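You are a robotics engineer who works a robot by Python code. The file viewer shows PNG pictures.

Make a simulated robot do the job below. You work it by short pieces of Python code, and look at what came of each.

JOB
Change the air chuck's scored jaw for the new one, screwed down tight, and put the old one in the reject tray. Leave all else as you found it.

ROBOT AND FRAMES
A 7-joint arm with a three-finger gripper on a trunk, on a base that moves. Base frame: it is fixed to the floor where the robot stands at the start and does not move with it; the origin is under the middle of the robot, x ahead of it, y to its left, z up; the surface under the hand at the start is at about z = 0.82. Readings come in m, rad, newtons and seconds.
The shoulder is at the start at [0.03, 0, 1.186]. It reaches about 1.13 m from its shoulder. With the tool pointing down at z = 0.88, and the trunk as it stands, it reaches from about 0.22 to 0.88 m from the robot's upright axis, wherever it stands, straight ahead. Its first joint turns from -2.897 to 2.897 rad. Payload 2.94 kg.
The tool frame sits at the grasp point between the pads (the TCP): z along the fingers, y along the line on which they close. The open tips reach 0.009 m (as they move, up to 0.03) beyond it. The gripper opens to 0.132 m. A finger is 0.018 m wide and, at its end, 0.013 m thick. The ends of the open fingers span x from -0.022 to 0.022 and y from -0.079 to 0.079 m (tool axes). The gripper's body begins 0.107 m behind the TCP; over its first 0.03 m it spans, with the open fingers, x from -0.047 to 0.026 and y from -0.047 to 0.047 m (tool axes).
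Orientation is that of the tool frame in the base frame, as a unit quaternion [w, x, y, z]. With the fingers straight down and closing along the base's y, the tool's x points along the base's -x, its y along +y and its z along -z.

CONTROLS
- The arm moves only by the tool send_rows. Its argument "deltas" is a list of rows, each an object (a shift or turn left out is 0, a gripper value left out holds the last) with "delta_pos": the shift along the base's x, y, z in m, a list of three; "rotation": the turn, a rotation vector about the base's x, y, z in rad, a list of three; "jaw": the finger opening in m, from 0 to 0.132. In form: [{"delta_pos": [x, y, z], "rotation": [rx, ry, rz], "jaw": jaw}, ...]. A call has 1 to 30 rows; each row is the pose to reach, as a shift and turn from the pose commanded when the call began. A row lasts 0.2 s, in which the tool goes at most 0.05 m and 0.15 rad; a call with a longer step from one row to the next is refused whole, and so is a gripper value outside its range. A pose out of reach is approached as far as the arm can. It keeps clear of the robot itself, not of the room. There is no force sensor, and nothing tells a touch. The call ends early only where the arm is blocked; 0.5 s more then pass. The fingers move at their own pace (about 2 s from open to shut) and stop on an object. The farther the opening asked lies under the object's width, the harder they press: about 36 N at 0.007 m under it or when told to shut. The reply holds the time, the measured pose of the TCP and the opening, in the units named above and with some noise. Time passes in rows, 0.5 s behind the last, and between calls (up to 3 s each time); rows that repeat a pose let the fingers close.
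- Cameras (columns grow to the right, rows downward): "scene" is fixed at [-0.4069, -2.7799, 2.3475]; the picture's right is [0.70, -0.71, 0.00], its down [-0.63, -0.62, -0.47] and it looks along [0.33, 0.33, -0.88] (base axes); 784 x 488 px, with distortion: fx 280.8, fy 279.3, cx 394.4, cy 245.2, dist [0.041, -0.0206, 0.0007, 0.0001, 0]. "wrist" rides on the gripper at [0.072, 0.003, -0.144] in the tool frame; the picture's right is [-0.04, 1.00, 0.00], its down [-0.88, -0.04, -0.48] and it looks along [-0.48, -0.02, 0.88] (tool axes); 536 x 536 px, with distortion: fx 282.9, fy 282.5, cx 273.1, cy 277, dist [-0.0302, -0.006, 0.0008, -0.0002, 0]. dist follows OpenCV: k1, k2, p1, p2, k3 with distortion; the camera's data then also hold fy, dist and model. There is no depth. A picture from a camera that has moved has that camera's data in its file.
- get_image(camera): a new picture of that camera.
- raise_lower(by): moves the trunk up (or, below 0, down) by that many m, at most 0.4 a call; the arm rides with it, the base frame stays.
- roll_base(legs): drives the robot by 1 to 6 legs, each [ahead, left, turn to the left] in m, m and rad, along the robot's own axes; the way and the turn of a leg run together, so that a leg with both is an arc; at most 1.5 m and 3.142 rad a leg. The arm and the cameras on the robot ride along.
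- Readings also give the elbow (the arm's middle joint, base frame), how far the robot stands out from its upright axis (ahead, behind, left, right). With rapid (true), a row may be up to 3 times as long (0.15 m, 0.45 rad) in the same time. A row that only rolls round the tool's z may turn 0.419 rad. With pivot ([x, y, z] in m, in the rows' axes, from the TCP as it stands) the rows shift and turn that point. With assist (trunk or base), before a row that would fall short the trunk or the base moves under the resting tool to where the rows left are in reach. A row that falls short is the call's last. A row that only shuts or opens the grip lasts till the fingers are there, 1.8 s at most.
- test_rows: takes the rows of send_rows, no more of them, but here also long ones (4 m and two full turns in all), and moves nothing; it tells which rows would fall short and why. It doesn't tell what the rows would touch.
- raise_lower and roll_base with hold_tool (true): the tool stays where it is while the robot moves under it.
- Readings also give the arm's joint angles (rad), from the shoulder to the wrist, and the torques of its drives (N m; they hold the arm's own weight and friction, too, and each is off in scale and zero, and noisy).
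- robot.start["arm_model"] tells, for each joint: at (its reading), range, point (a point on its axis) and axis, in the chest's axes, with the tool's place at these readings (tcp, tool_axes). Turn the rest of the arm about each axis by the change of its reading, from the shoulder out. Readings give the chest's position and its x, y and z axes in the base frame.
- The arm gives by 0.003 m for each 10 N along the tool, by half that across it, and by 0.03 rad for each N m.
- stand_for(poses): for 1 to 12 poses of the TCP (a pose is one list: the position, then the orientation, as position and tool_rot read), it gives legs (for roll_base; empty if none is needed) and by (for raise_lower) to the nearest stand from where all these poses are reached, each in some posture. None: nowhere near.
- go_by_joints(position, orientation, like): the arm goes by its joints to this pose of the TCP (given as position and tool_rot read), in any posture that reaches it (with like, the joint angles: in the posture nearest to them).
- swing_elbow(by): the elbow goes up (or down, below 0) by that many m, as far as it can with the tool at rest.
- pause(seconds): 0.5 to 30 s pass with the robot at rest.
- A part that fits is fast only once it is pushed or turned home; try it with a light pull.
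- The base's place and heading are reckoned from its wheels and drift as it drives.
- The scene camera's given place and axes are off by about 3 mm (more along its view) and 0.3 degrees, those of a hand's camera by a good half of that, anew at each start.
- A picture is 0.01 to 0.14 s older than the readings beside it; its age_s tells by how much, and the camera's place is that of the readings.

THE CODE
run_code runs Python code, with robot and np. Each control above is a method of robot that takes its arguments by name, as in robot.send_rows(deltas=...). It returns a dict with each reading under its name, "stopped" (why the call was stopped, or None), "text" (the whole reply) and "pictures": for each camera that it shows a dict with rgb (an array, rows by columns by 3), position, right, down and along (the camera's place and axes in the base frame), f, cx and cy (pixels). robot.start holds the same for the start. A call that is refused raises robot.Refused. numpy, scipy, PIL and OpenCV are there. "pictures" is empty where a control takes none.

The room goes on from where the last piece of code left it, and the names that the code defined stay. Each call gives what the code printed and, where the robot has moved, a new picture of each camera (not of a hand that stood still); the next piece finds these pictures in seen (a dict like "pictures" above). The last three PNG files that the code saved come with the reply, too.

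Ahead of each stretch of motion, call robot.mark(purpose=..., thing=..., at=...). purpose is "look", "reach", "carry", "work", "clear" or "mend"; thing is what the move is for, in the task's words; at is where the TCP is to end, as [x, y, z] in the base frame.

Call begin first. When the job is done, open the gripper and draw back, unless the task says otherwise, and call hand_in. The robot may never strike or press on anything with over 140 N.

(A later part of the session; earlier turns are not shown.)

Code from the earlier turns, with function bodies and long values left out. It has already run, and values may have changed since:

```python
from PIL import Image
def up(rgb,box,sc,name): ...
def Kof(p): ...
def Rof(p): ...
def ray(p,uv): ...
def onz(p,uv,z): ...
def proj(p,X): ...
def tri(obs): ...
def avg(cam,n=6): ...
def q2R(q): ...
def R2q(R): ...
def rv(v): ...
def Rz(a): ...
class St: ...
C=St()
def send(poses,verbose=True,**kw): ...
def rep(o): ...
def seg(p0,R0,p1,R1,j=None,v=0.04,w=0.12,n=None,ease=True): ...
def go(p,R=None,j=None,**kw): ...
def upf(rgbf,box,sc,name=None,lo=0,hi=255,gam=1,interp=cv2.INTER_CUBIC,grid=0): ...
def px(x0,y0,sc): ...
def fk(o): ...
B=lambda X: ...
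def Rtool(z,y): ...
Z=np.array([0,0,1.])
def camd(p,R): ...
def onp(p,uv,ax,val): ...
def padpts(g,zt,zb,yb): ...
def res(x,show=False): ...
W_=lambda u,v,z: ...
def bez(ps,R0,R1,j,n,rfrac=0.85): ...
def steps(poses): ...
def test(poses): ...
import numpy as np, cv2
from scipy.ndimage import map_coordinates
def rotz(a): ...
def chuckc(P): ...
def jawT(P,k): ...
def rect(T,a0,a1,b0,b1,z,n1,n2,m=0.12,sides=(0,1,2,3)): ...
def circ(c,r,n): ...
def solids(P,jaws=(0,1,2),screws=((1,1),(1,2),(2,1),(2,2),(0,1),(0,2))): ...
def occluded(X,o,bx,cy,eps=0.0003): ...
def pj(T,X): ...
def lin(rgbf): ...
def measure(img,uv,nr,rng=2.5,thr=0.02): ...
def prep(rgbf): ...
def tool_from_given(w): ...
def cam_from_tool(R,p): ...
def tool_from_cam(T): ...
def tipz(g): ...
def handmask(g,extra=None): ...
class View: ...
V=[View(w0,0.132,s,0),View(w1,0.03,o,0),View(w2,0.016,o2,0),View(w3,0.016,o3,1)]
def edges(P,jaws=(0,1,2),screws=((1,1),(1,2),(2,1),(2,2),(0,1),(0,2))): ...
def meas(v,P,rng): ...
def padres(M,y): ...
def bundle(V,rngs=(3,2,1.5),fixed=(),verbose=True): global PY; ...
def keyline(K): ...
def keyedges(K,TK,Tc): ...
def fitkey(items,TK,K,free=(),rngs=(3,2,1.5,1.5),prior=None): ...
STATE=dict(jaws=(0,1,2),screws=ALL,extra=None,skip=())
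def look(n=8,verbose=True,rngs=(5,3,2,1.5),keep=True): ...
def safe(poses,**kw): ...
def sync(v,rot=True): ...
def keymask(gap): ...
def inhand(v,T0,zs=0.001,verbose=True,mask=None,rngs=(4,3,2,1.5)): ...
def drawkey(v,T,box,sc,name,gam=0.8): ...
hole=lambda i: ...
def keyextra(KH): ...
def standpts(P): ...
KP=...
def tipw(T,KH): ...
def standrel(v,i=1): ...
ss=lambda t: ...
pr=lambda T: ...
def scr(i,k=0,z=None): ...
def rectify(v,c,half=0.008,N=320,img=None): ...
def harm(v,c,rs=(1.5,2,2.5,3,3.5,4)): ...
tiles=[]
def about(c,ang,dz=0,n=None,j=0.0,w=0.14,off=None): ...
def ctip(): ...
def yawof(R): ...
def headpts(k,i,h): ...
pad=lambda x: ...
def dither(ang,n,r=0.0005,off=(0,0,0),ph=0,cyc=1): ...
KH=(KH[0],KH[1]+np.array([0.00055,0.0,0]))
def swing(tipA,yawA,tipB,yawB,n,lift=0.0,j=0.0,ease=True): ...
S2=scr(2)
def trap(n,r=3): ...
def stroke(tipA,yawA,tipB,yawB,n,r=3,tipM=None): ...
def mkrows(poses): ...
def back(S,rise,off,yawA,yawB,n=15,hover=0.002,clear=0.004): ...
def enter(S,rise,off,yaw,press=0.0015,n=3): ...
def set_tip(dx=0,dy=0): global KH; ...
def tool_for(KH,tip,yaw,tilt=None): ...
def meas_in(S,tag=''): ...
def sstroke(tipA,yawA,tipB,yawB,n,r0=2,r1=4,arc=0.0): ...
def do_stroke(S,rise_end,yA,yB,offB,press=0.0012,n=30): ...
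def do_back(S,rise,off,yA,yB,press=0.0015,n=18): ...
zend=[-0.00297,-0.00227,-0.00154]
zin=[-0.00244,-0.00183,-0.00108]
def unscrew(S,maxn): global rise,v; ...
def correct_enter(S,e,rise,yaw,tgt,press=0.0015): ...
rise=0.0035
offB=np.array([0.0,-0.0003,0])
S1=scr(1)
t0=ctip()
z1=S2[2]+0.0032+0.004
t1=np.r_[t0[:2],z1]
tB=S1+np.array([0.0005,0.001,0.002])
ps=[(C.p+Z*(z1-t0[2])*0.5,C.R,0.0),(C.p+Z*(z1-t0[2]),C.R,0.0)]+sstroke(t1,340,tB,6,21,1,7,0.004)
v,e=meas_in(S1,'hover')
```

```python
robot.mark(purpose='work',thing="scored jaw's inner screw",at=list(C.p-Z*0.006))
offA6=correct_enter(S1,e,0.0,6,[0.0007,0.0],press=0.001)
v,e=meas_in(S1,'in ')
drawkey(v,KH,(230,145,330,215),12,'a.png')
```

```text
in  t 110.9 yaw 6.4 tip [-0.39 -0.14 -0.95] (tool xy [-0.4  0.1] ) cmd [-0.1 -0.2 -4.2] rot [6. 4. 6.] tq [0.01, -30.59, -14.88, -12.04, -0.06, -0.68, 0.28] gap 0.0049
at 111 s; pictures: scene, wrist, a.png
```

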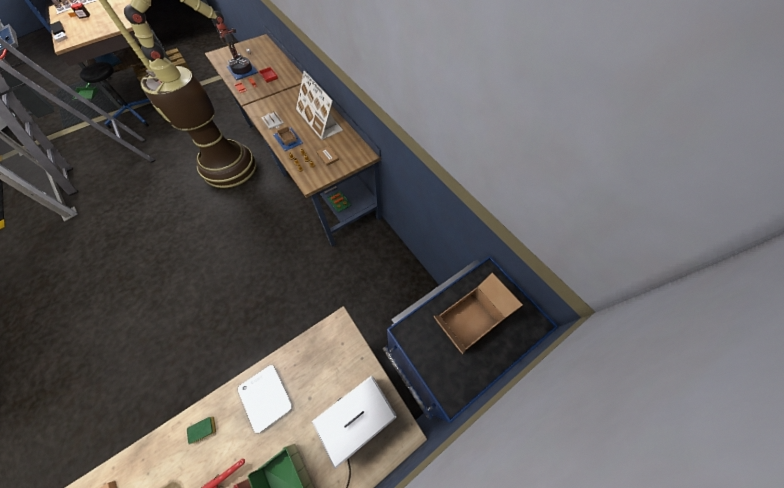

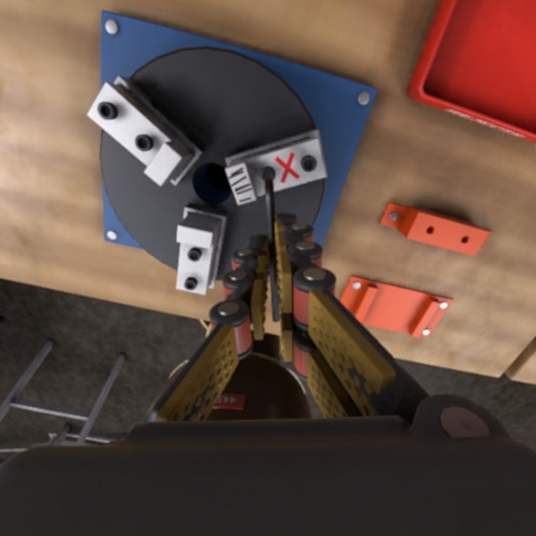

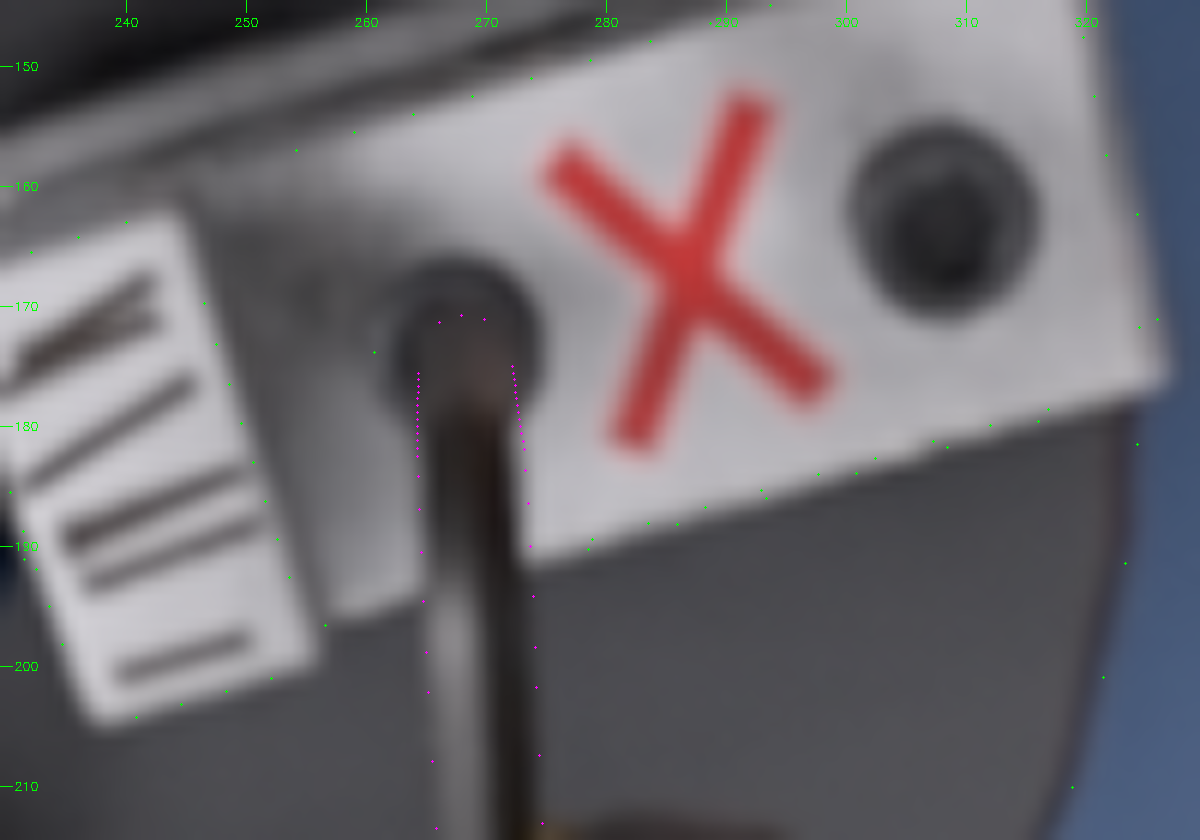

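```python
d=np.array([0.0008,0.0001,0])
safe([(C.p+d*1.3+Z*0.001,C.R,0.0),(C.p+d,C.R,0.0),(C.p+d-Z*0.0005,C.R,0.0)],verbose=False)
v,e=meas_in(S1,'in ')
drawkey(v,KH,(230,145,330,215),12,'a.png')
```

```text
in  t 111.7 yaw 6.4 tip [-0.4  -0.08 -1.25] (tool xy [-0.4   0.04] ) cmd [ 0.7 -0.1 -4.7] rot [7. 3. 7.] tq [-1.38, -29.04, -13.98, -12.01, -0.05, -1.64, 0.21] gap 0.0049
at 112 s; pictures: scene, wrist, a.png
```

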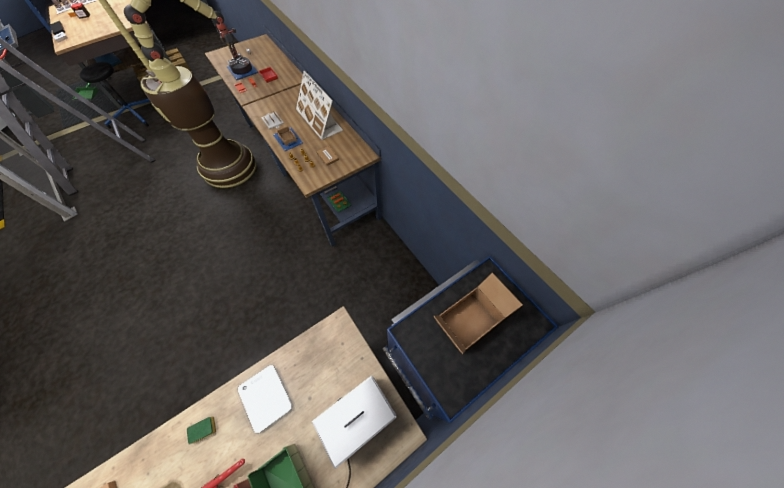

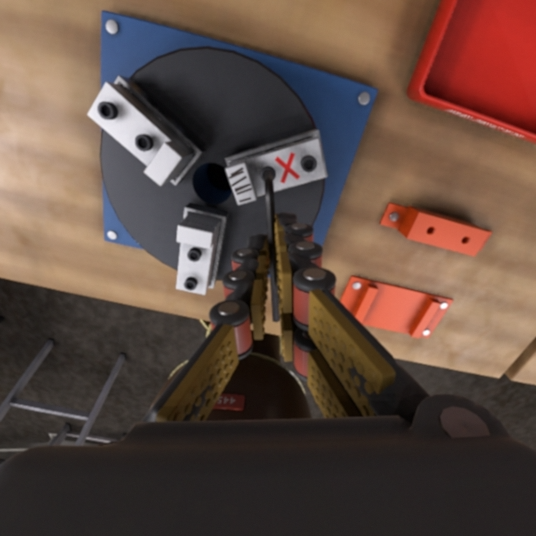

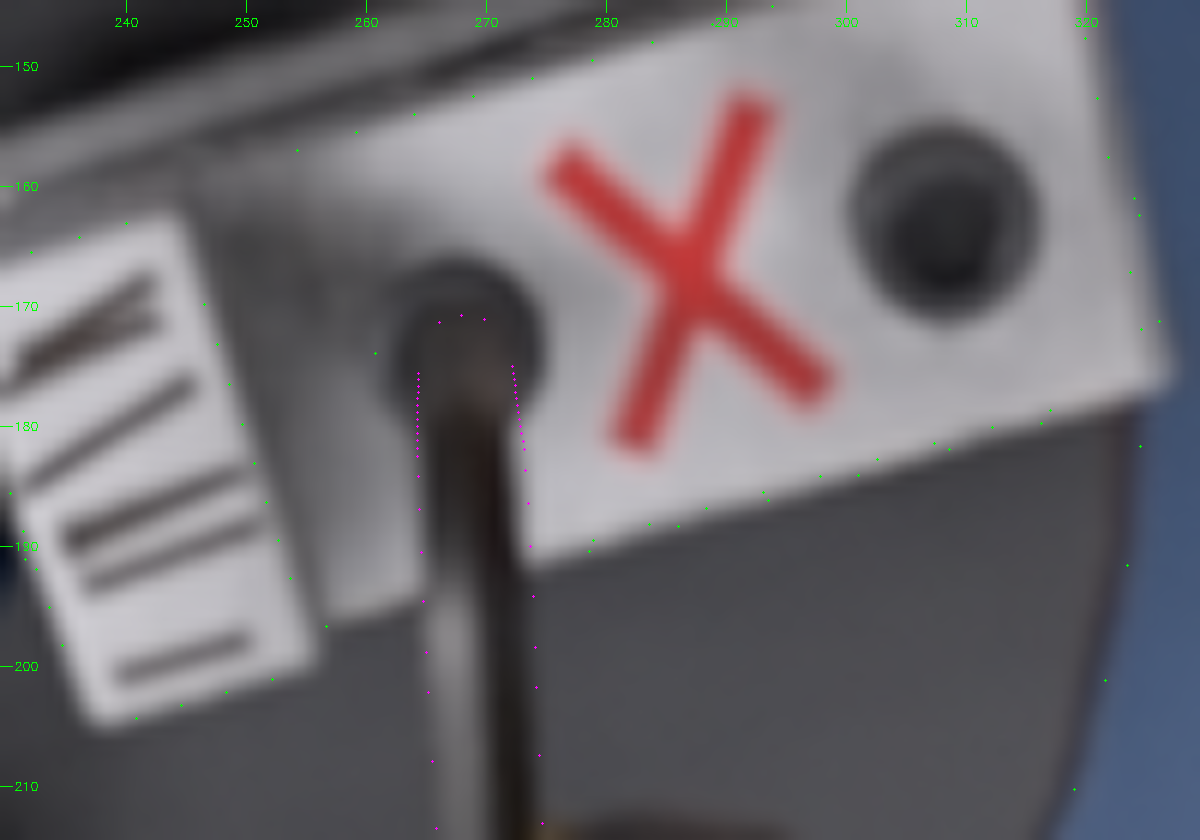

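```python
set_tip(dx=0.00045)
ps=sstroke(ctip(),6,S1+np.array([0.0003,-0.0002,-0.0042]),10,2,0,0)
safe(ps,verbose=False)
v,e=meas_in(S1,'in ')
drawkey(v,KH,(230,145,330,215),12,'a.png')
```

```text
in  t 112.4 yaw 10.1 tip [-0.05 -0.39 -1.42] (tool xy [-0.11  0.39] ) cmd [ 0.3 -0.2 -4.2] rot [7. 3. 2.] tq [-0.53, -29.6, -14.6, -12.9, -0.11, -1.79, 0.3] gap 0.0049
at 112 s; pictures: scene, wrist, a.png
```

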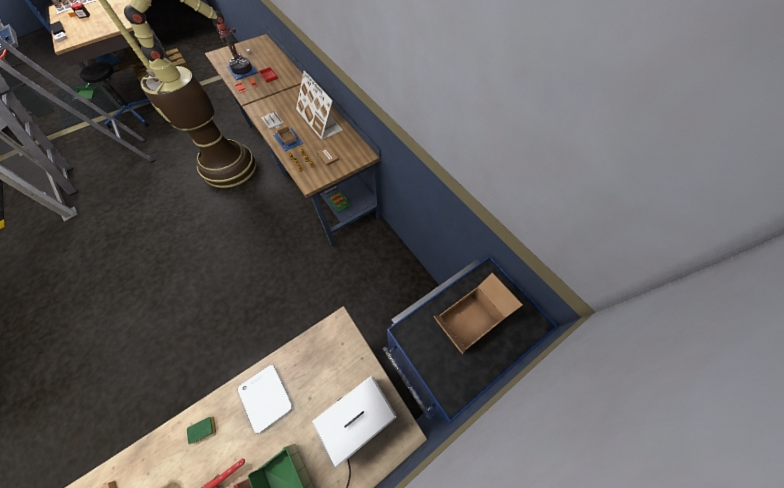

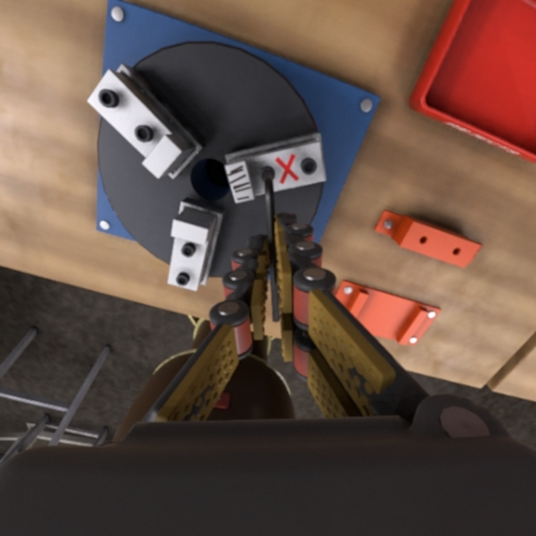

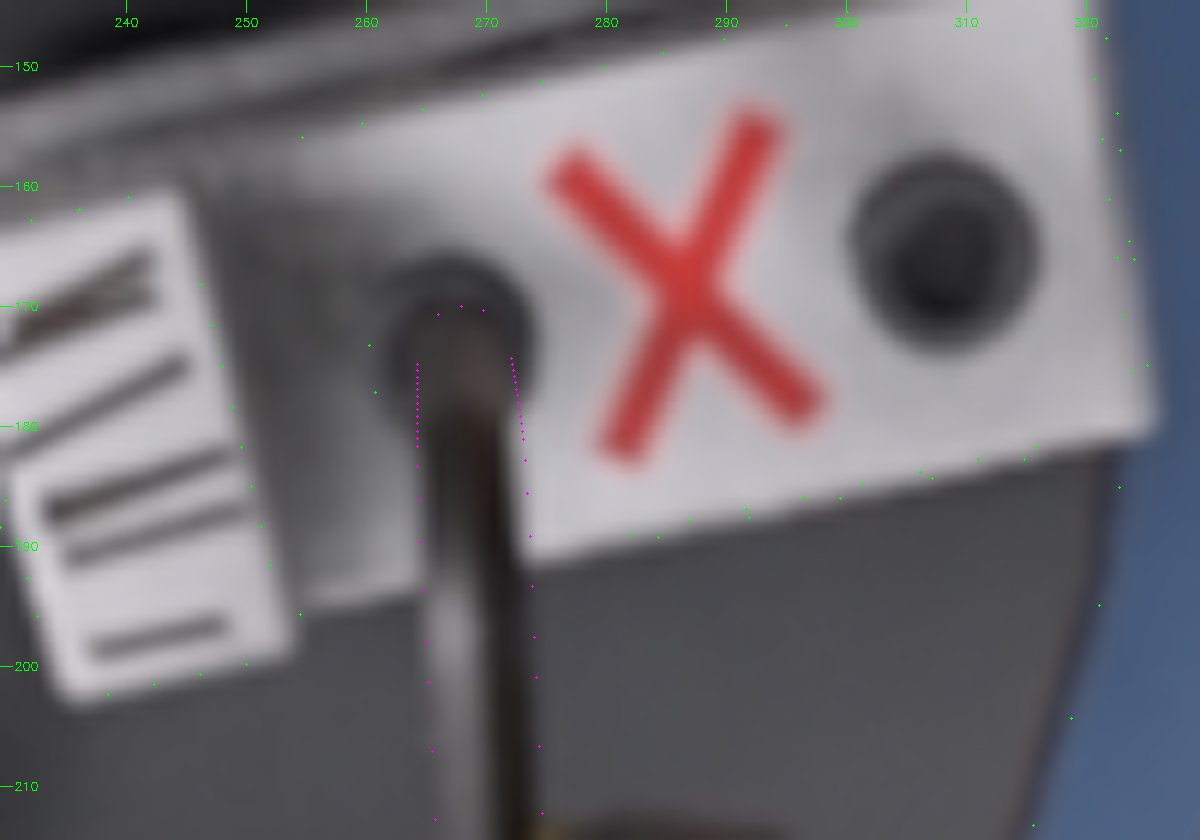

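```python
def h6(v,c,rs=(2.25,2.5,2.75,3.0)):
    a=np.arange(120)*2*np.pi/120;h=0
    for r_ in rs:
        uv=pj(v.T,c+r_*1e-3*np.c_[np.cos(a),np.sin(a),0*a]);I=np.mean([map_coordinates(v.img[k],[uv[:,1],uv[:,0]],order=3,prefilter=False) for k in range(3)],0)*255
        h+=2*np.mean(I*np.exp(6j*a))/len(rs)
    return -h
for i,vv in enumerate(V):
    uv=pj(vv.T,scr(1))[0]
    if i in (1,) or i>=12:
        if vv.mask[int(uv[1]),int(uv[0])]==0:
            h=h6(vv,scr(1)); print(i,round(yawof(tool_from_cam(vv.T)[0])),uv.round(),abs(h).round(2),(np.rad2deg(np.angle(h))/6).round(1))
tiles=[upf(x.w['rgbf'],(262,245,290,332),10,gam=0.6,grid=10) for x in (V[13],V[-4],V[-1],v)]
Image.fromarray(np.hstack(tiles)).save('a.png')
print([x.o['time_s'] for x in (V[13],V[-4],V[-1],v)])
```

```text
1 180 [283. 137.] 0.66 5.0
Traceback (most recent call last):
  File "code60", line 11, in <module>
    if vv.mask[int(uv[1]),int(uv[0])]==0:
       ~~~~~~~^^^^^^^^^^^^^^^^^^^^^^^
IndexError: index 609 is out of bounds for axis 1 with size 536
at 112 s; pictures: none, as the robot has not moved
```

```python
for i,vv in enumerate(V):
    uv=pj(vv.T,scr(1))[0]
    if (i==1 or i>=12) and uv.max()<520 and uv.min()>10 and vv.mask[int(uv[1]),int(uv[0])]==0:
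        h=h6(vv,scr(1)); print(i,vv.o['time_s'],round(yawof(tool_from_cam(vv.T)[0])),uv.round(),abs(h).round(2),(np.rad2deg(np.angle(h))/6).round(1))
sel=(V[13],V[-4],V[-1],v)
tiles=[upf(x.w['rgbf'],(262,245,290,332),10,gam=0.6,grid=10) for x in sel]
Image.fromarray(np.hstack(tiles)).save('a.png')
print([x.o['time_s'] for x in sel])
```

```text
1 2.6 180 [283. 137.] 0.66 5.0
13 31.3 184 [322. 160.] 0.8 3.4
14 32.3 185 [308. 164.] 0.8 6.0
15 33.3 185 [309. 163.] 0.83 8.2
16 35.7 217 [309. 186.] 0.36 0.7
17 37.0 227 [305. 192.] 0.31 -3.0
18 38.5 237 [302. 198.] 0.57 13.5
19 39.2 243 [300. 202.] 0.88 5.3
22 45.0 340 [241. 203.] 0.33 3.5
23 47.9 190 [323. 160.] 0.57 -1.0
24 50.3 37 [231. 162.] 0.34 3.0
25 51.1 37 [230. 165.] 0.59 0.6
26 56.8 341 [240. 202.] 0.46 -23.9
27 60.6 37 [227. 165.] 0.6 -22.1
28 61.2 37 [232. 162.] 0.5 -7.0
29 62.5 37 [229. 164.] 0.72 -5.3
[31.3, 56.8, 62.5, 112.4]
at 112 s; pictures: a.png
```

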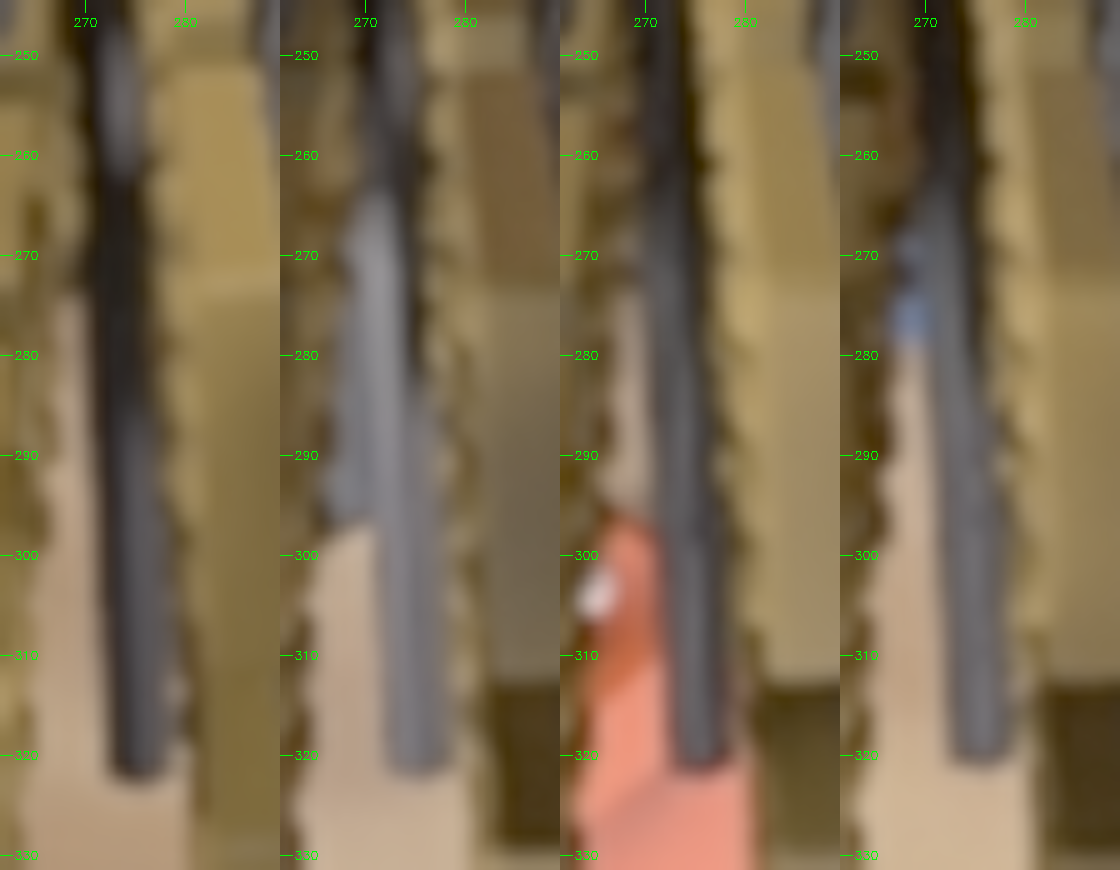

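```python
KH=(rv([0,0.02,0])@KH[0],KH[1]+np.array([-0.02*KP['Ls'],0,-0.0008])); print(KH[1]+KH[0][:,2]*KP['Ls'])
ps=sstroke(ctip(),10,S1+np.array([0.0,0.0,-0.0022]),2.7,3,0,0)
safe(ps,verbose=False)
v,e=meas_in(S1,'in '); print(C.last['joint angles'])
drawkey(v,KH,(230,145,330,215),12,'a.png')
```

```text
[ 0.0407 -0.0011  0.0488]
in  t 113.2 yaw 3.1 tip [-0.18 -0.24 -0.77] (tool xy [-0.2   0.23] ) cmd [ 0.   0.  -2.2] rot [ 3. -2.  8.] tq [-0.74, -32.26, -15.91, -13.56, 0.19, -1.05, 0.16] gap 0.0049
[0.105, 0.152, 0.611, 1.66, 0.003, 0.719, 2.979]
at 113 s; pictures: scene, wrist, a.png
```

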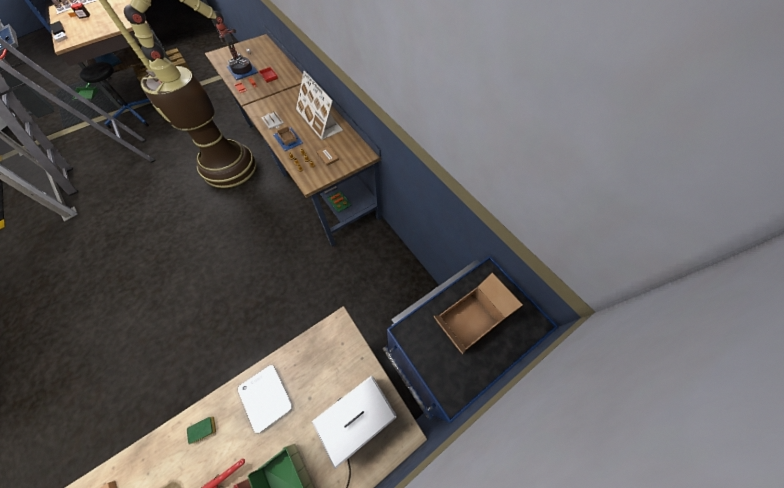

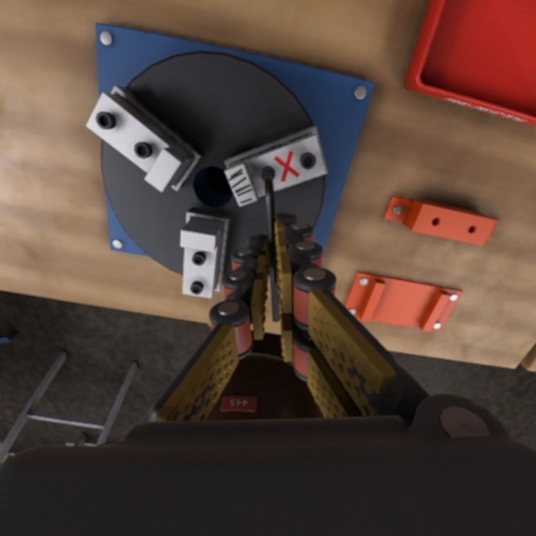

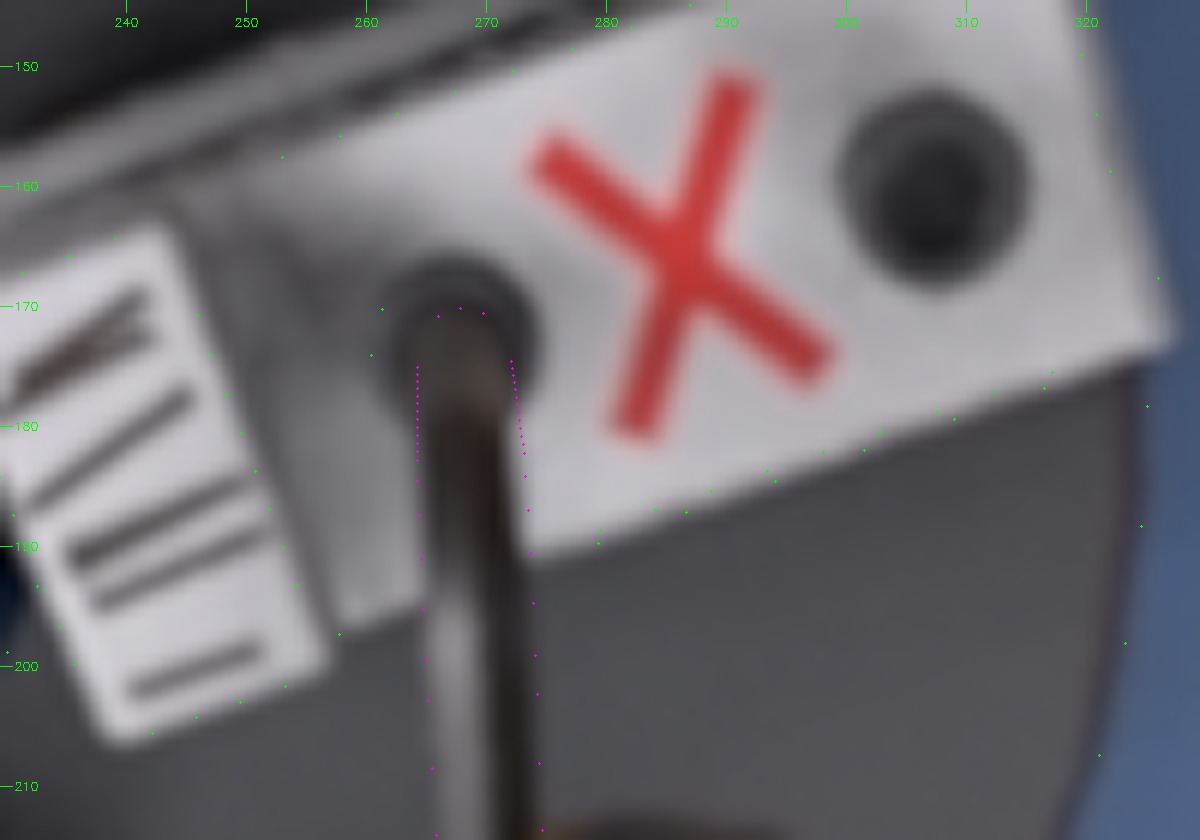

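```python
t0=ctip()
seq=[(-0.5,0.4,0.5,3),(-1.1,0.5,0.5,3.5),(-1.3,-0.1,0.3,4),(-0.9,-0.3,0.0,4),(-0.8,0.1,-0.3,3.5)]
safe([(*tool_for(KH,t0+np.array([a,b,c])*1e-3,np.deg2rad(y)),0.0) for a,b,c,y in seq],verbose=False)
v,e=meas_in(S1,'in '); print(C.last['joint angles'])
drawkey(v,KH,(240,150,300,200),16,'a.png',gam=0.6)
```

```text
in  t 114.6 yaw 3.5 tip [-0.33 -0.22 -0.71] (tool xy [-0.35  0.2 ] ) cmd [-0.8  0.1 -2.5] rot [ 3. -5.  1.] tq [-1.02, -31.7, -15.16, -11.23, 0.07, 0.41, 0.21] gap 0.0049
[0.105, 0.147, 0.613, 1.665, 0.005, 0.712, 2.971]
at 115 s; pictures: scene, wrist, a.png
```

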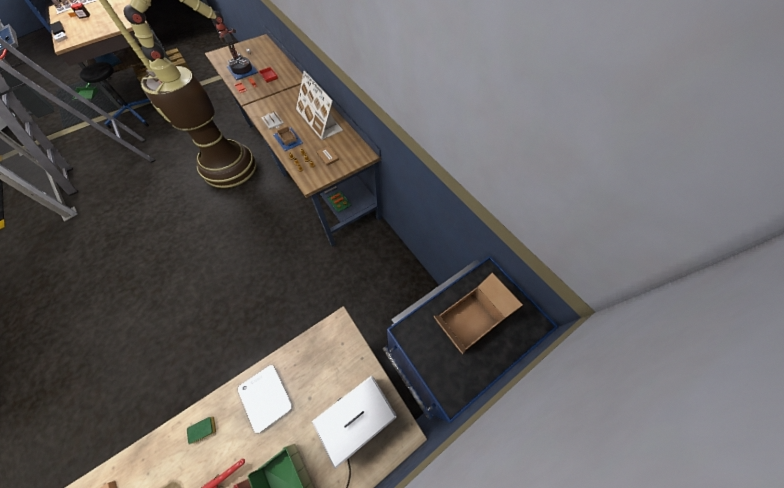

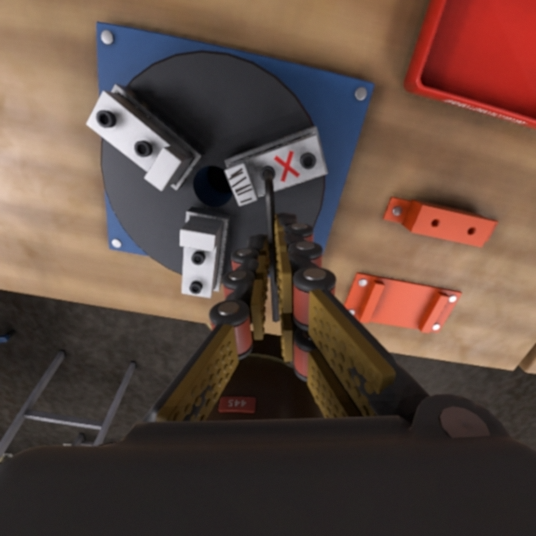

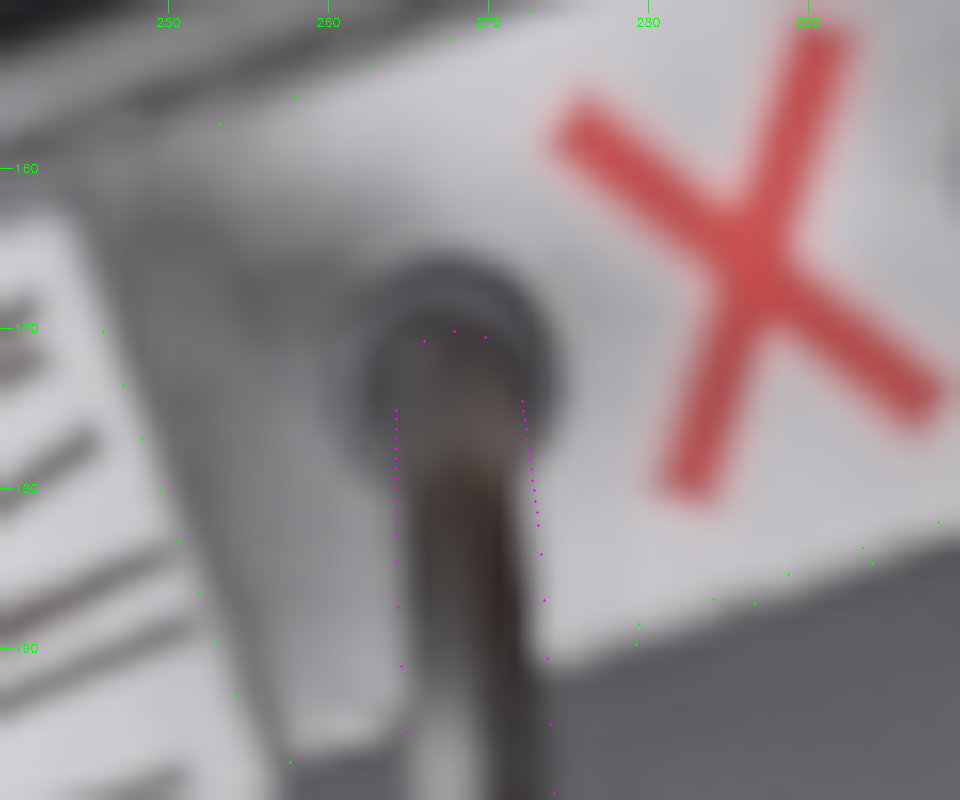

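```python
tT=S1+np.array([-0.0004,0.0,-0.0025]); ya=3.5
for yb in (16,28,40,46,50,54,57,60):
    safe(sstroke(ctip(),ya,tT,yb,max(1,int(np.ceil((yb-ya)/7))),0,0),verbose=False); ya=yb
    v,e=meas_in(S1,'   ')
    if e[2]<-0.0016 or abs(C.last['joint torques'][6]-0.2)>0.3: break
drawkey(v,KH,(240,150,300,200),16,'a.png',gam=0.6)
```

```text
t 115.3 yaw 15.9 tip [-0.34  0.31 -0.51] (tool xy [-0.24 -0.39] ) cmd [-0.4  0.  -2.5] rot [11. -2. -1.] tq [-0.66, -32.57, -14.54, -10.88, -0.13, 0.31, 0.29] gap 0.0049
    t 116.0 yaw 28.2 tip [-0.28  0.23 -0.44] (tool xy [-0.14 -0.33] ) cmd [-0.4 -0.  -2.5] rot [9. 1. 4.] tq [-0.88, -32.22, -14.62, -11.26, -0.06, -0.09, 0.2] gap 0.0049
    t 116.8 yaw 40.3 tip [-0.22  0.17 -0.35] (tool xy [-0.06 -0.28] ) cmd [-0.4  0.  -2.5] rot [ 2. -1.  6.] tq [-0.2, -30.73, -14.47, -11.78, 0.02, -0.22, 0.13] gap 0.0049
    t 117.4 yaw 46.1 tip [-0.05 -0.1  -0.54] (tool xy [-0.11  0.04] ) cmd [-0.4  0.  -2.5] rot [7. 5. 1.] tq [-0.09, -32.32, -14.36, -11.24, -0.12, -0.66, 0.29] gap 0.0049
    t 117.9 yaw 50.2 tip [-0.15 -0.16 -1.21] (tool xy [-0.22 -0.01] ) cmd [-0.4  0.  -2.5] rot [7. 7. 4.] tq [-0.13, -32.33, -14.63, -11.75, -0.17, -0.33, 0.28] gap 0.0049
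    t 118.5 yaw 54.0 tip [-0.15 -0.18 -2.46] (tool xy [-0.24 -0.01] ) cmd [-0.4 -0.  -2.5] rot [ 2.  3. -1.] tq [0.28, -35.11, -15.97, -12.78, 0.0, 0.19, 0.22] gap 0.0049
at 119 s; pictures: scene, wrist, a.png
```

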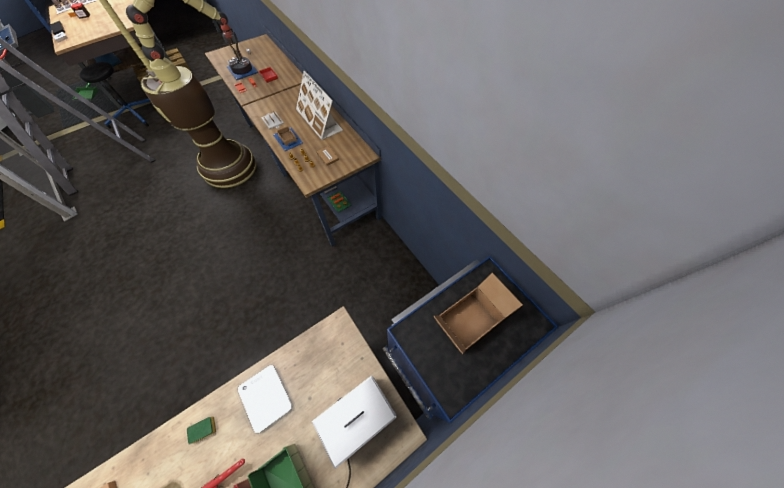

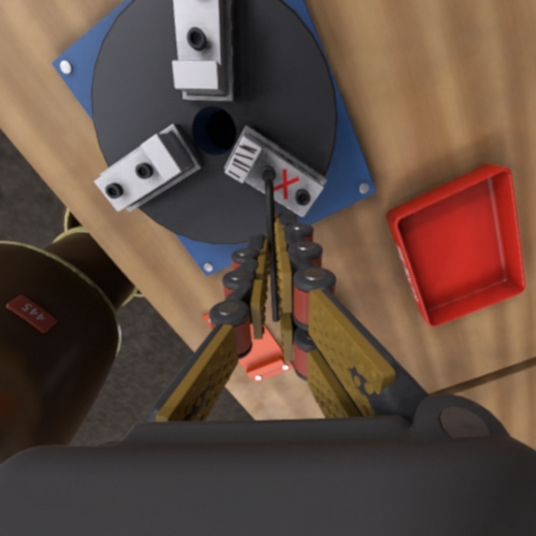

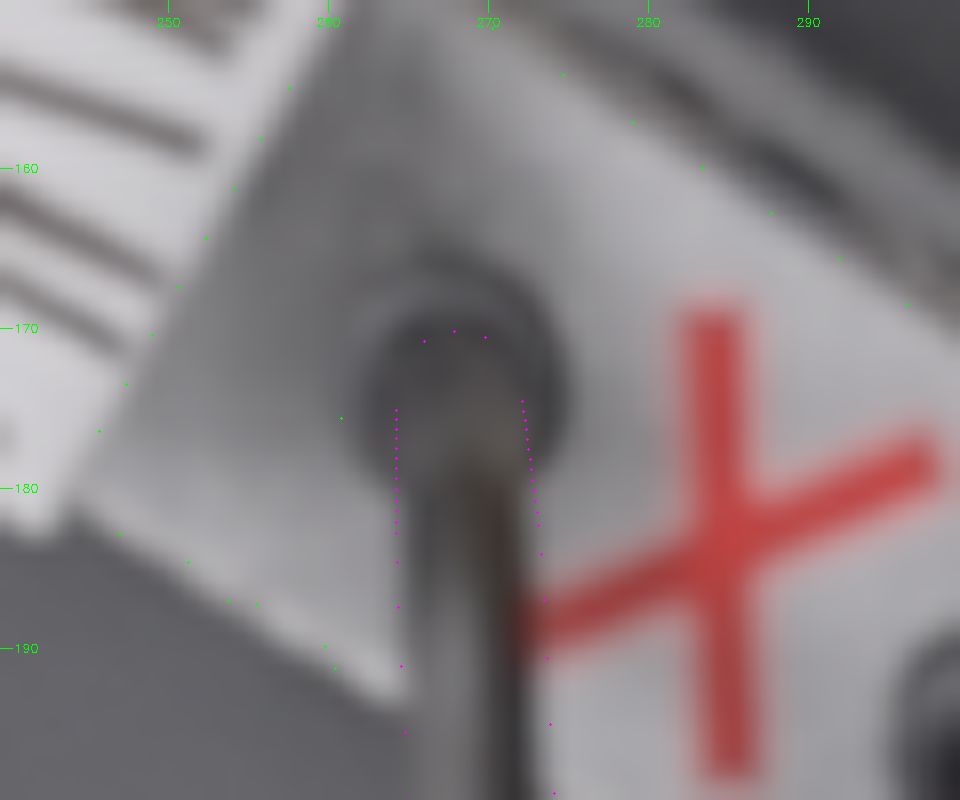

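```python
tT=S1+np.array([-0.0002,0.0,-0.0047])
for yb in (57,60,62,64,66,68,70,72):
    safe(sstroke(ctip(),ya,tT,yb,1,0,0),verbose=False); ya=yb
    v,e=meas_in(S1,'   ')
    if abs(C.last['joint torques'][6]-0.2)>0.9 or C.last['finger_gap']>0.0065: break
drawkey(v,KH,(240,150,300,200),16,'a.png',gam=0.6)
```

```text
t 119.1 yaw 57.0 tip [-0.12 -0.07 -2.9 ] (tool xy [-0.14 -0.05] ) cmd [-0.2  0.  -4.7] rot [ 6.  0. -0.] tq [0.44, -32.34, -15.48, -11.98, -0.27, -0.06, 0.25] gap 0.0049
    t 119.8 yaw 60.0 tip [-0.27 -0.07 -2.9 ] (tool xy [-0.22 -0.19] ) cmd [-0.2  0.  -4.7] rot [ 9. -1. -1.] tq [-1.29, -32.17, -14.56, -11.38, -0.19, 0.27, 0.18] gap 0.0049
    t 120.3 yaw 61.9 tip [-0.32 -0.06 -2.87] (tool xy [-0.21 -0.23] ) cmd [-0.2  0.  -4.7] rot [ 7.  6. -1.] tq [0.22, -32.89, -14.59, -10.91, -0.53, -0.34, 0.18] gap 0.0049
    t 120.9 yaw 64.0 tip [-0.3  -0.07 -2.91] (tool xy [-0.21 -0.23] ) cmd [-0.2  0.  -4.7] rot [ 5.  0. -0.] tq [-0.3, -32.67, -14.69, -11.18, -0.39, -0.26, 0.14] gap 0.0049
    t 121.6 yaw 65.8 tip [-0.33 -0.07 -2.94] (tool xy [-0.2  -0.26] ) cmd [-0.2  0.  -4.7] rot [ 3.  3. -3.] tq [0.92, -34.39, -15.26, -11.62, -0.16, -0.58, 0.11] gap 0.0049
    t 122.0 yaw 67.9 tip [-0.33 -0.11 -2.92] (tool xy [-0.24 -0.26] ) cmd [-0.2  0.  -4.7] rot [ 5.  3. -1.] tq [0.05, -34.43, -15.21, -11.92, -0.59, -0.58, 0.17] gap 0.0049
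    t 122.5 yaw 70.0 tip [-0.37 -0.13 -2.94] (tool xy [-0.27 -0.29] ) cmd [-0.2  0.  -4.7] rot [ 9.  2. -0.] tq [0.37, -34.11, -15.34, -11.8, -0.54, -0.52, 0.19] gap 0.0049
    t 123.3 yaw 72.1 tip [-0.46 -0.1  -2.95] (tool xy [-0.25 -0.4 ] ) cmd [-0.2  0.  -4.7] rot [5. 3. 2.] tq [-0.12, -35.02, -15.65, -12.41, -0.48, -0.71, 0.24] gap 0.0049
at 123 s; pictures: scene, wrist, a.png
```

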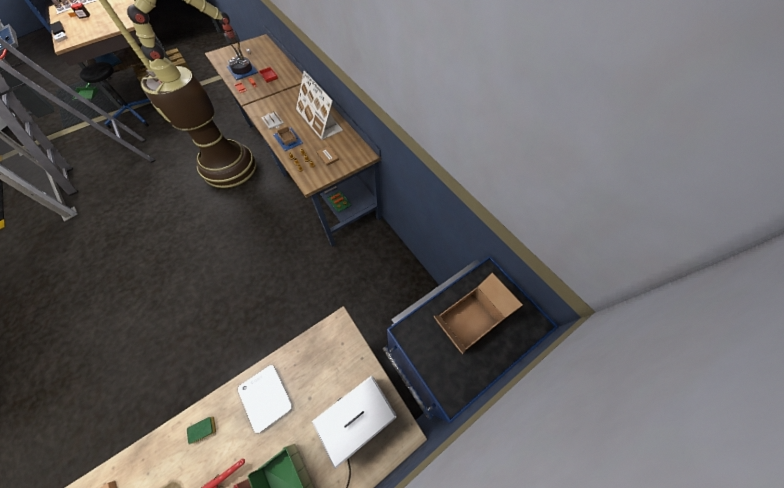

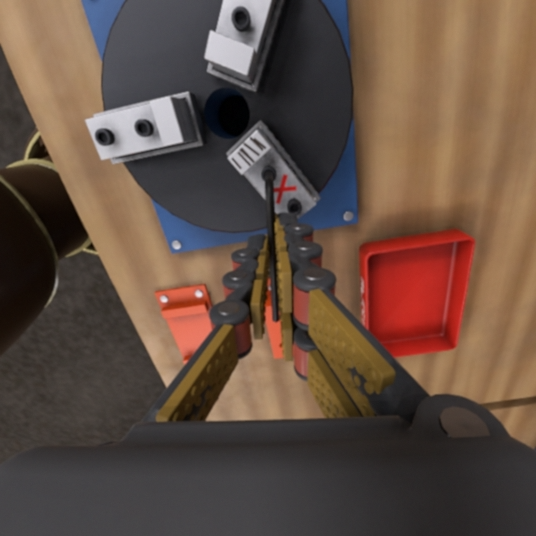

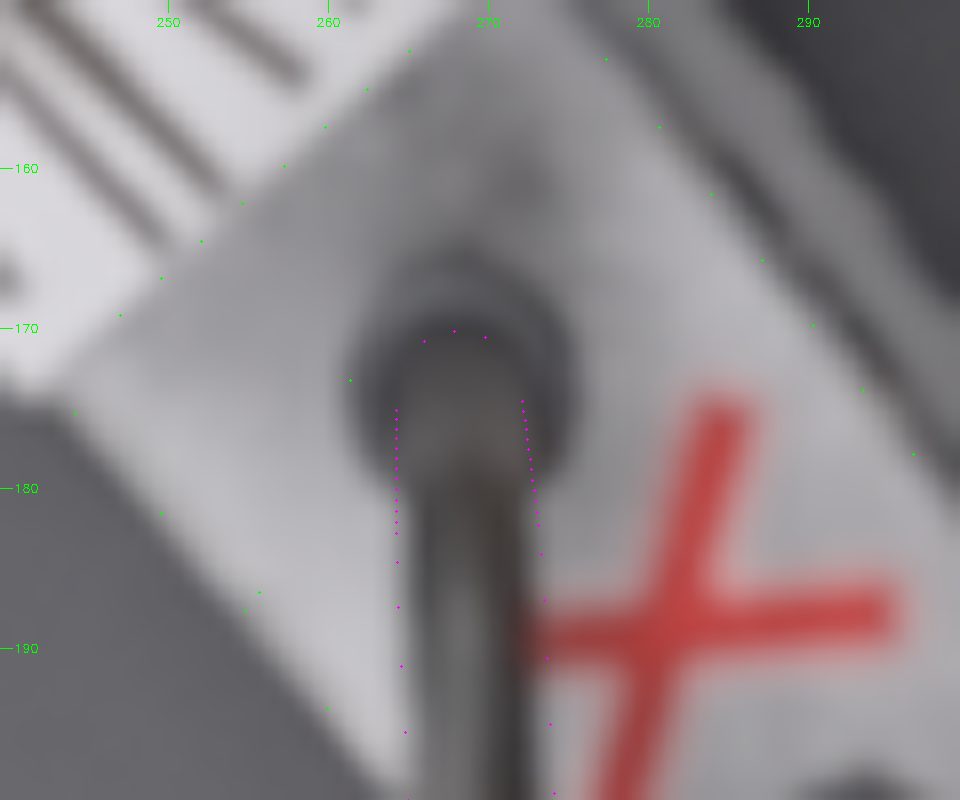

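```python
DEP=0.0029
def do_stroke(S,zbot,yA,yB,offB,press=0.0010,n=30):
    tB=S+offB+Z*(zbot-press)
    safe(sstroke(ctip(),yA,tB,yB,n,2,2),rapid=True,verbose=False)
def do_hover(S,zbot,off,yA,yB,n=18):
    # out of the socket, roll back, and come straight down to just over the head
    t0=ctip(); z1=S[2]+zbot+0.0065; t1=np.r_[t0[:2],z1]; tU=S+off+Z*(zbot+0.009)
    ps=[(C.p+Z*(z1-t0[2])*0.5,C.R,0.0),(C.p+Z*(z1-t0[2]),C.R,0.0)]+sstroke(t1,yA,tU,yB,n,1,6,0.0)
    ps+=[(*tool_for(KH,tU-Z*d,np.deg2rad(yB)),0.0) for d in (0.002,0.004,0.0043)]
    safe(ps,rapid=True,verbose=False)
def do_enter(S,e,zbot,yaw,tgt,press=0.0010):
    off=ctip()-S; z0=off[2]; off[2]=0; d=np.array(tgt)-e[:2]
    if np.linalg.norm(d)>0.00025: off[:2]+=d*0.85
    zs=[z0-0.0003]+list(np.linspace(z0-0.0003,zbot-press,4)[1:])
    safe([(*tool_for(KH,S+off+Z*z,np.deg2rad(yaw)),0.0) for z in zs],verbose=False); return off
zb_=-DEP; zend=[]
do_stroke(S1,zb_+0.00075,72,340,offB,n=27); v,e=meas_in(S1,'end'); zb_=e[2]; zend.append(zb_)
offA=np.array([0.0003,0.0005,0])
do_hover(S1,zb_,offA,340,36); v,e=meas_in(S1,'hov')
offA=do_enter(S1,e,zb_,36,[-0.0001,-0.0001]); v,e=meas_in(S1,'in ')
drawkey(v,KH,(240,150,300,200),16,'a.png',gam=0.6)
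```

```text
end t 128.9 yaw 340.4 tip [-0.55 -0.18 -2.54] (tool xy [-0.44  0.37] ) cmd [ 0.  -0.3 -3.1] rot [8. 5. 7.] tq [1.26, -32.63, -16.18, -13.6, -0.82, -1.03, 0.33] gap 0.0049
hov t 133.6 yaw 36.3 tip [0.41 0.16 2.29] (tool xy [0.43 0.1 ] ) cmd [0.3 0.5 2.2] rot [3. 1. 5.] tq [-1.3, -35.6, -16.17, -12.35, -0.02, -0.11, 0.16] gap 0.0049
in  t 134.8 yaw 36.3 tip [-0.12 -0.24 -2.21] (tool xy [-0.24  0.13] ) cmd [-0.1  0.3 -3.5] rot [3. 0. 5.] tq [-1.97, -33.64, -16.11, -12.47, 0.37, -0.29, 0.15] gap 0.0049
at 135 s; pictures: scene, wrist, a.png
```

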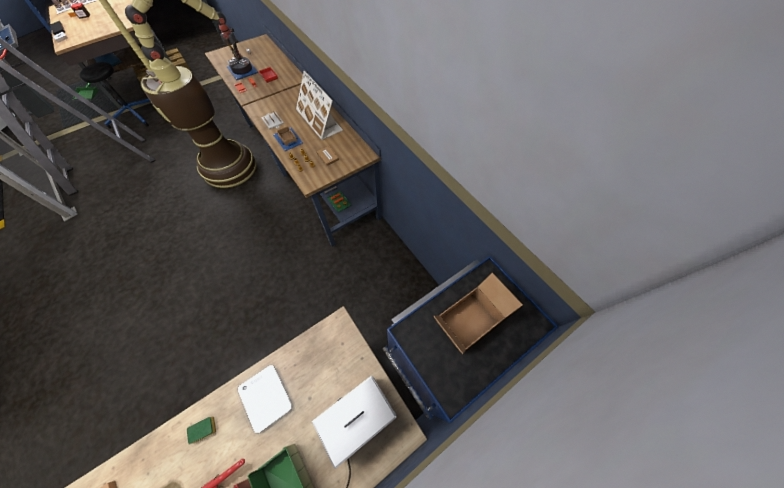

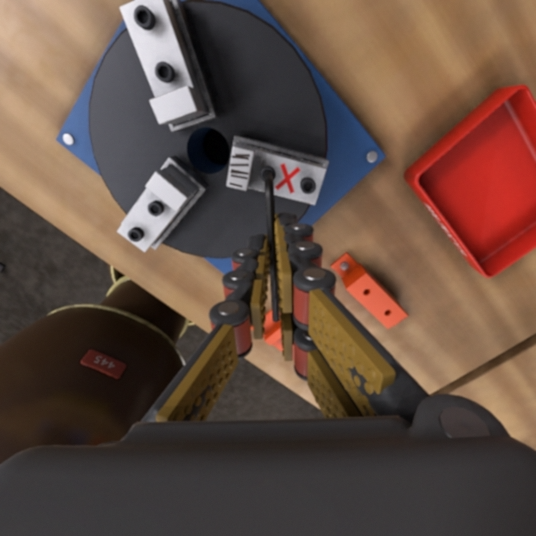

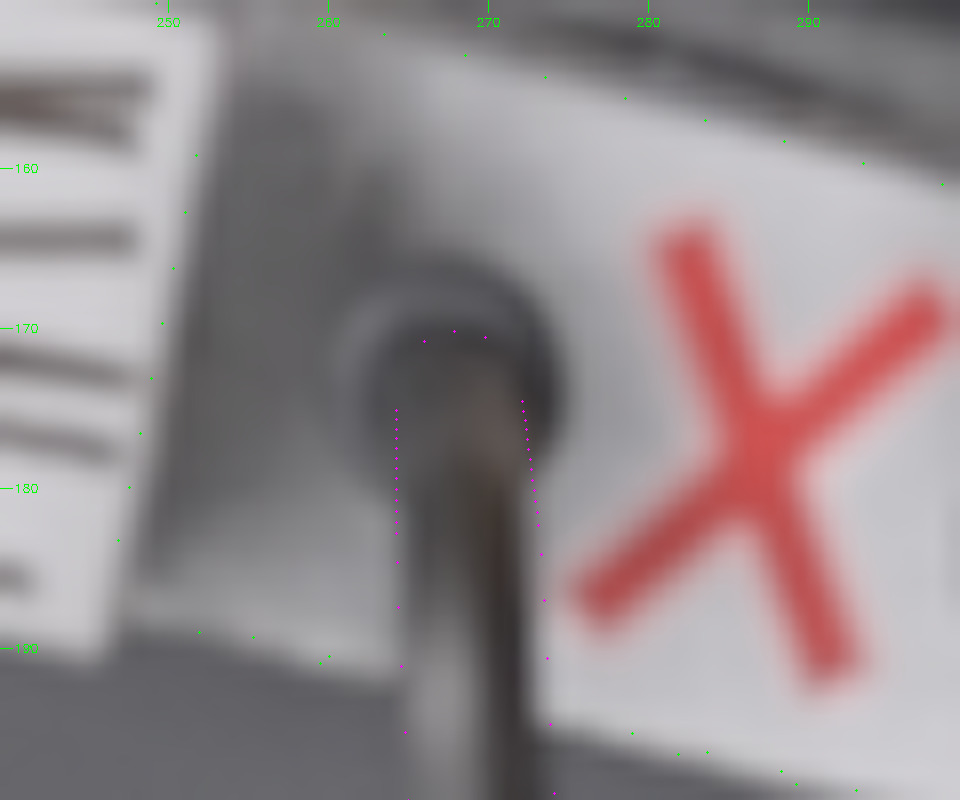

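```python
set_tip(dx=0.0002,dy=-0.0001)
zin=[e[2]]; offA[1]-=0.0002; offB=np.array([-0.0002,-0.0001,0])
def cycle_out(S):
    global zb_,offA,v,e
    do_stroke(S,zb_+0.0008,36,340,offB); v,e=meas_in(S,'end'); zb_=e[2]; zend.append(zb_)
    do_hover(S,zb_,offA,340,36); v,e=meas_in(S,'hov')
    offA=do_enter(S,e,zb_,36,[0.0,-0.0002]); v,e=meas_in(S,'in '); zin.append(e[2])
    return e[2]<zb_+0.0011
for k in range(3):
    if not cycle_out(S1): print('not in'); break
print(np.array(zend)*1e3,np.array(zin)*1e3)
drawkey(v,KH,(240,150,330,200),12,'a.png',gam=0.6)
```

```text
end t 141.0 yaw 340.2 tip [-0.43  0.02 -1.83] (tool xy [-0.41  0.14] ) cmd [-0.2 -0.1 -2.7] rot [ 6. -3.  4.] tq [0.28, -29.94, -14.71, -12.12, -0.52, -0.59, 0.31] gap 0.0049
hov t 145.8 yaw 36.3 tip [-0.47 -0.41  2.87] (tool xy [-0.63  0.05] ) cmd [-0.1  0.1  2.9] rot [1. 4. 6.] tq [-0.97, -34.95, -16.17, -12.11, 0.09, -0.16, 0.16] gap 0.0049
in  t 146.8 yaw 36.4 tip [-0.02 -0.12 -1.56] (tool xy [-0.08  0.08] ) cmd [ 0.3  0.3 -2.8] rot [1. 4. 7.] tq [-1.83, -31.95, -15.23, -12.63, 0.56, -1.08, 0.2] gap 0.0049
end t 153.2 yaw 340.5 tip [-0.41  0.61 -1.18] (tool xy [-0.6  -0.43] ) cmd [-0.2 -0.1 -2. ] rot [ 5. -4.  8.] tq [-0.23, -30.84, -14.91, -12.31, -0.05, -0.97, 0.15] gap 0.0049
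hov t 158.0 yaw 36.1 tip [ 0.1  -0.37  3.33] (tool xy [-0.14  0.35] ) cmd [0.3 0.3 3.5] rot [1. 3. 2.] tq [-1.08, -35.23, -15.91, -12.13, 0.0, -0.16, 0.17] gap 0.0049
in  t 159.1 yaw 36.2 tip [ 0.66 -1.22  2.51] (tool xy [-0.17  1.37] ) cmd [ 0.3  0.3 -2.2] rot [ 6. -5.  3.] tq [-1.58, -27.27, -13.5, -11.11, 0.49, -0.91, 0.16] gap 0.0049
not in
[-2.5438 -1.8252 -1.1803] [-2.212  -1.5586  2.514 ]
at 159 s; pictures: scene, wrist, a.png
```

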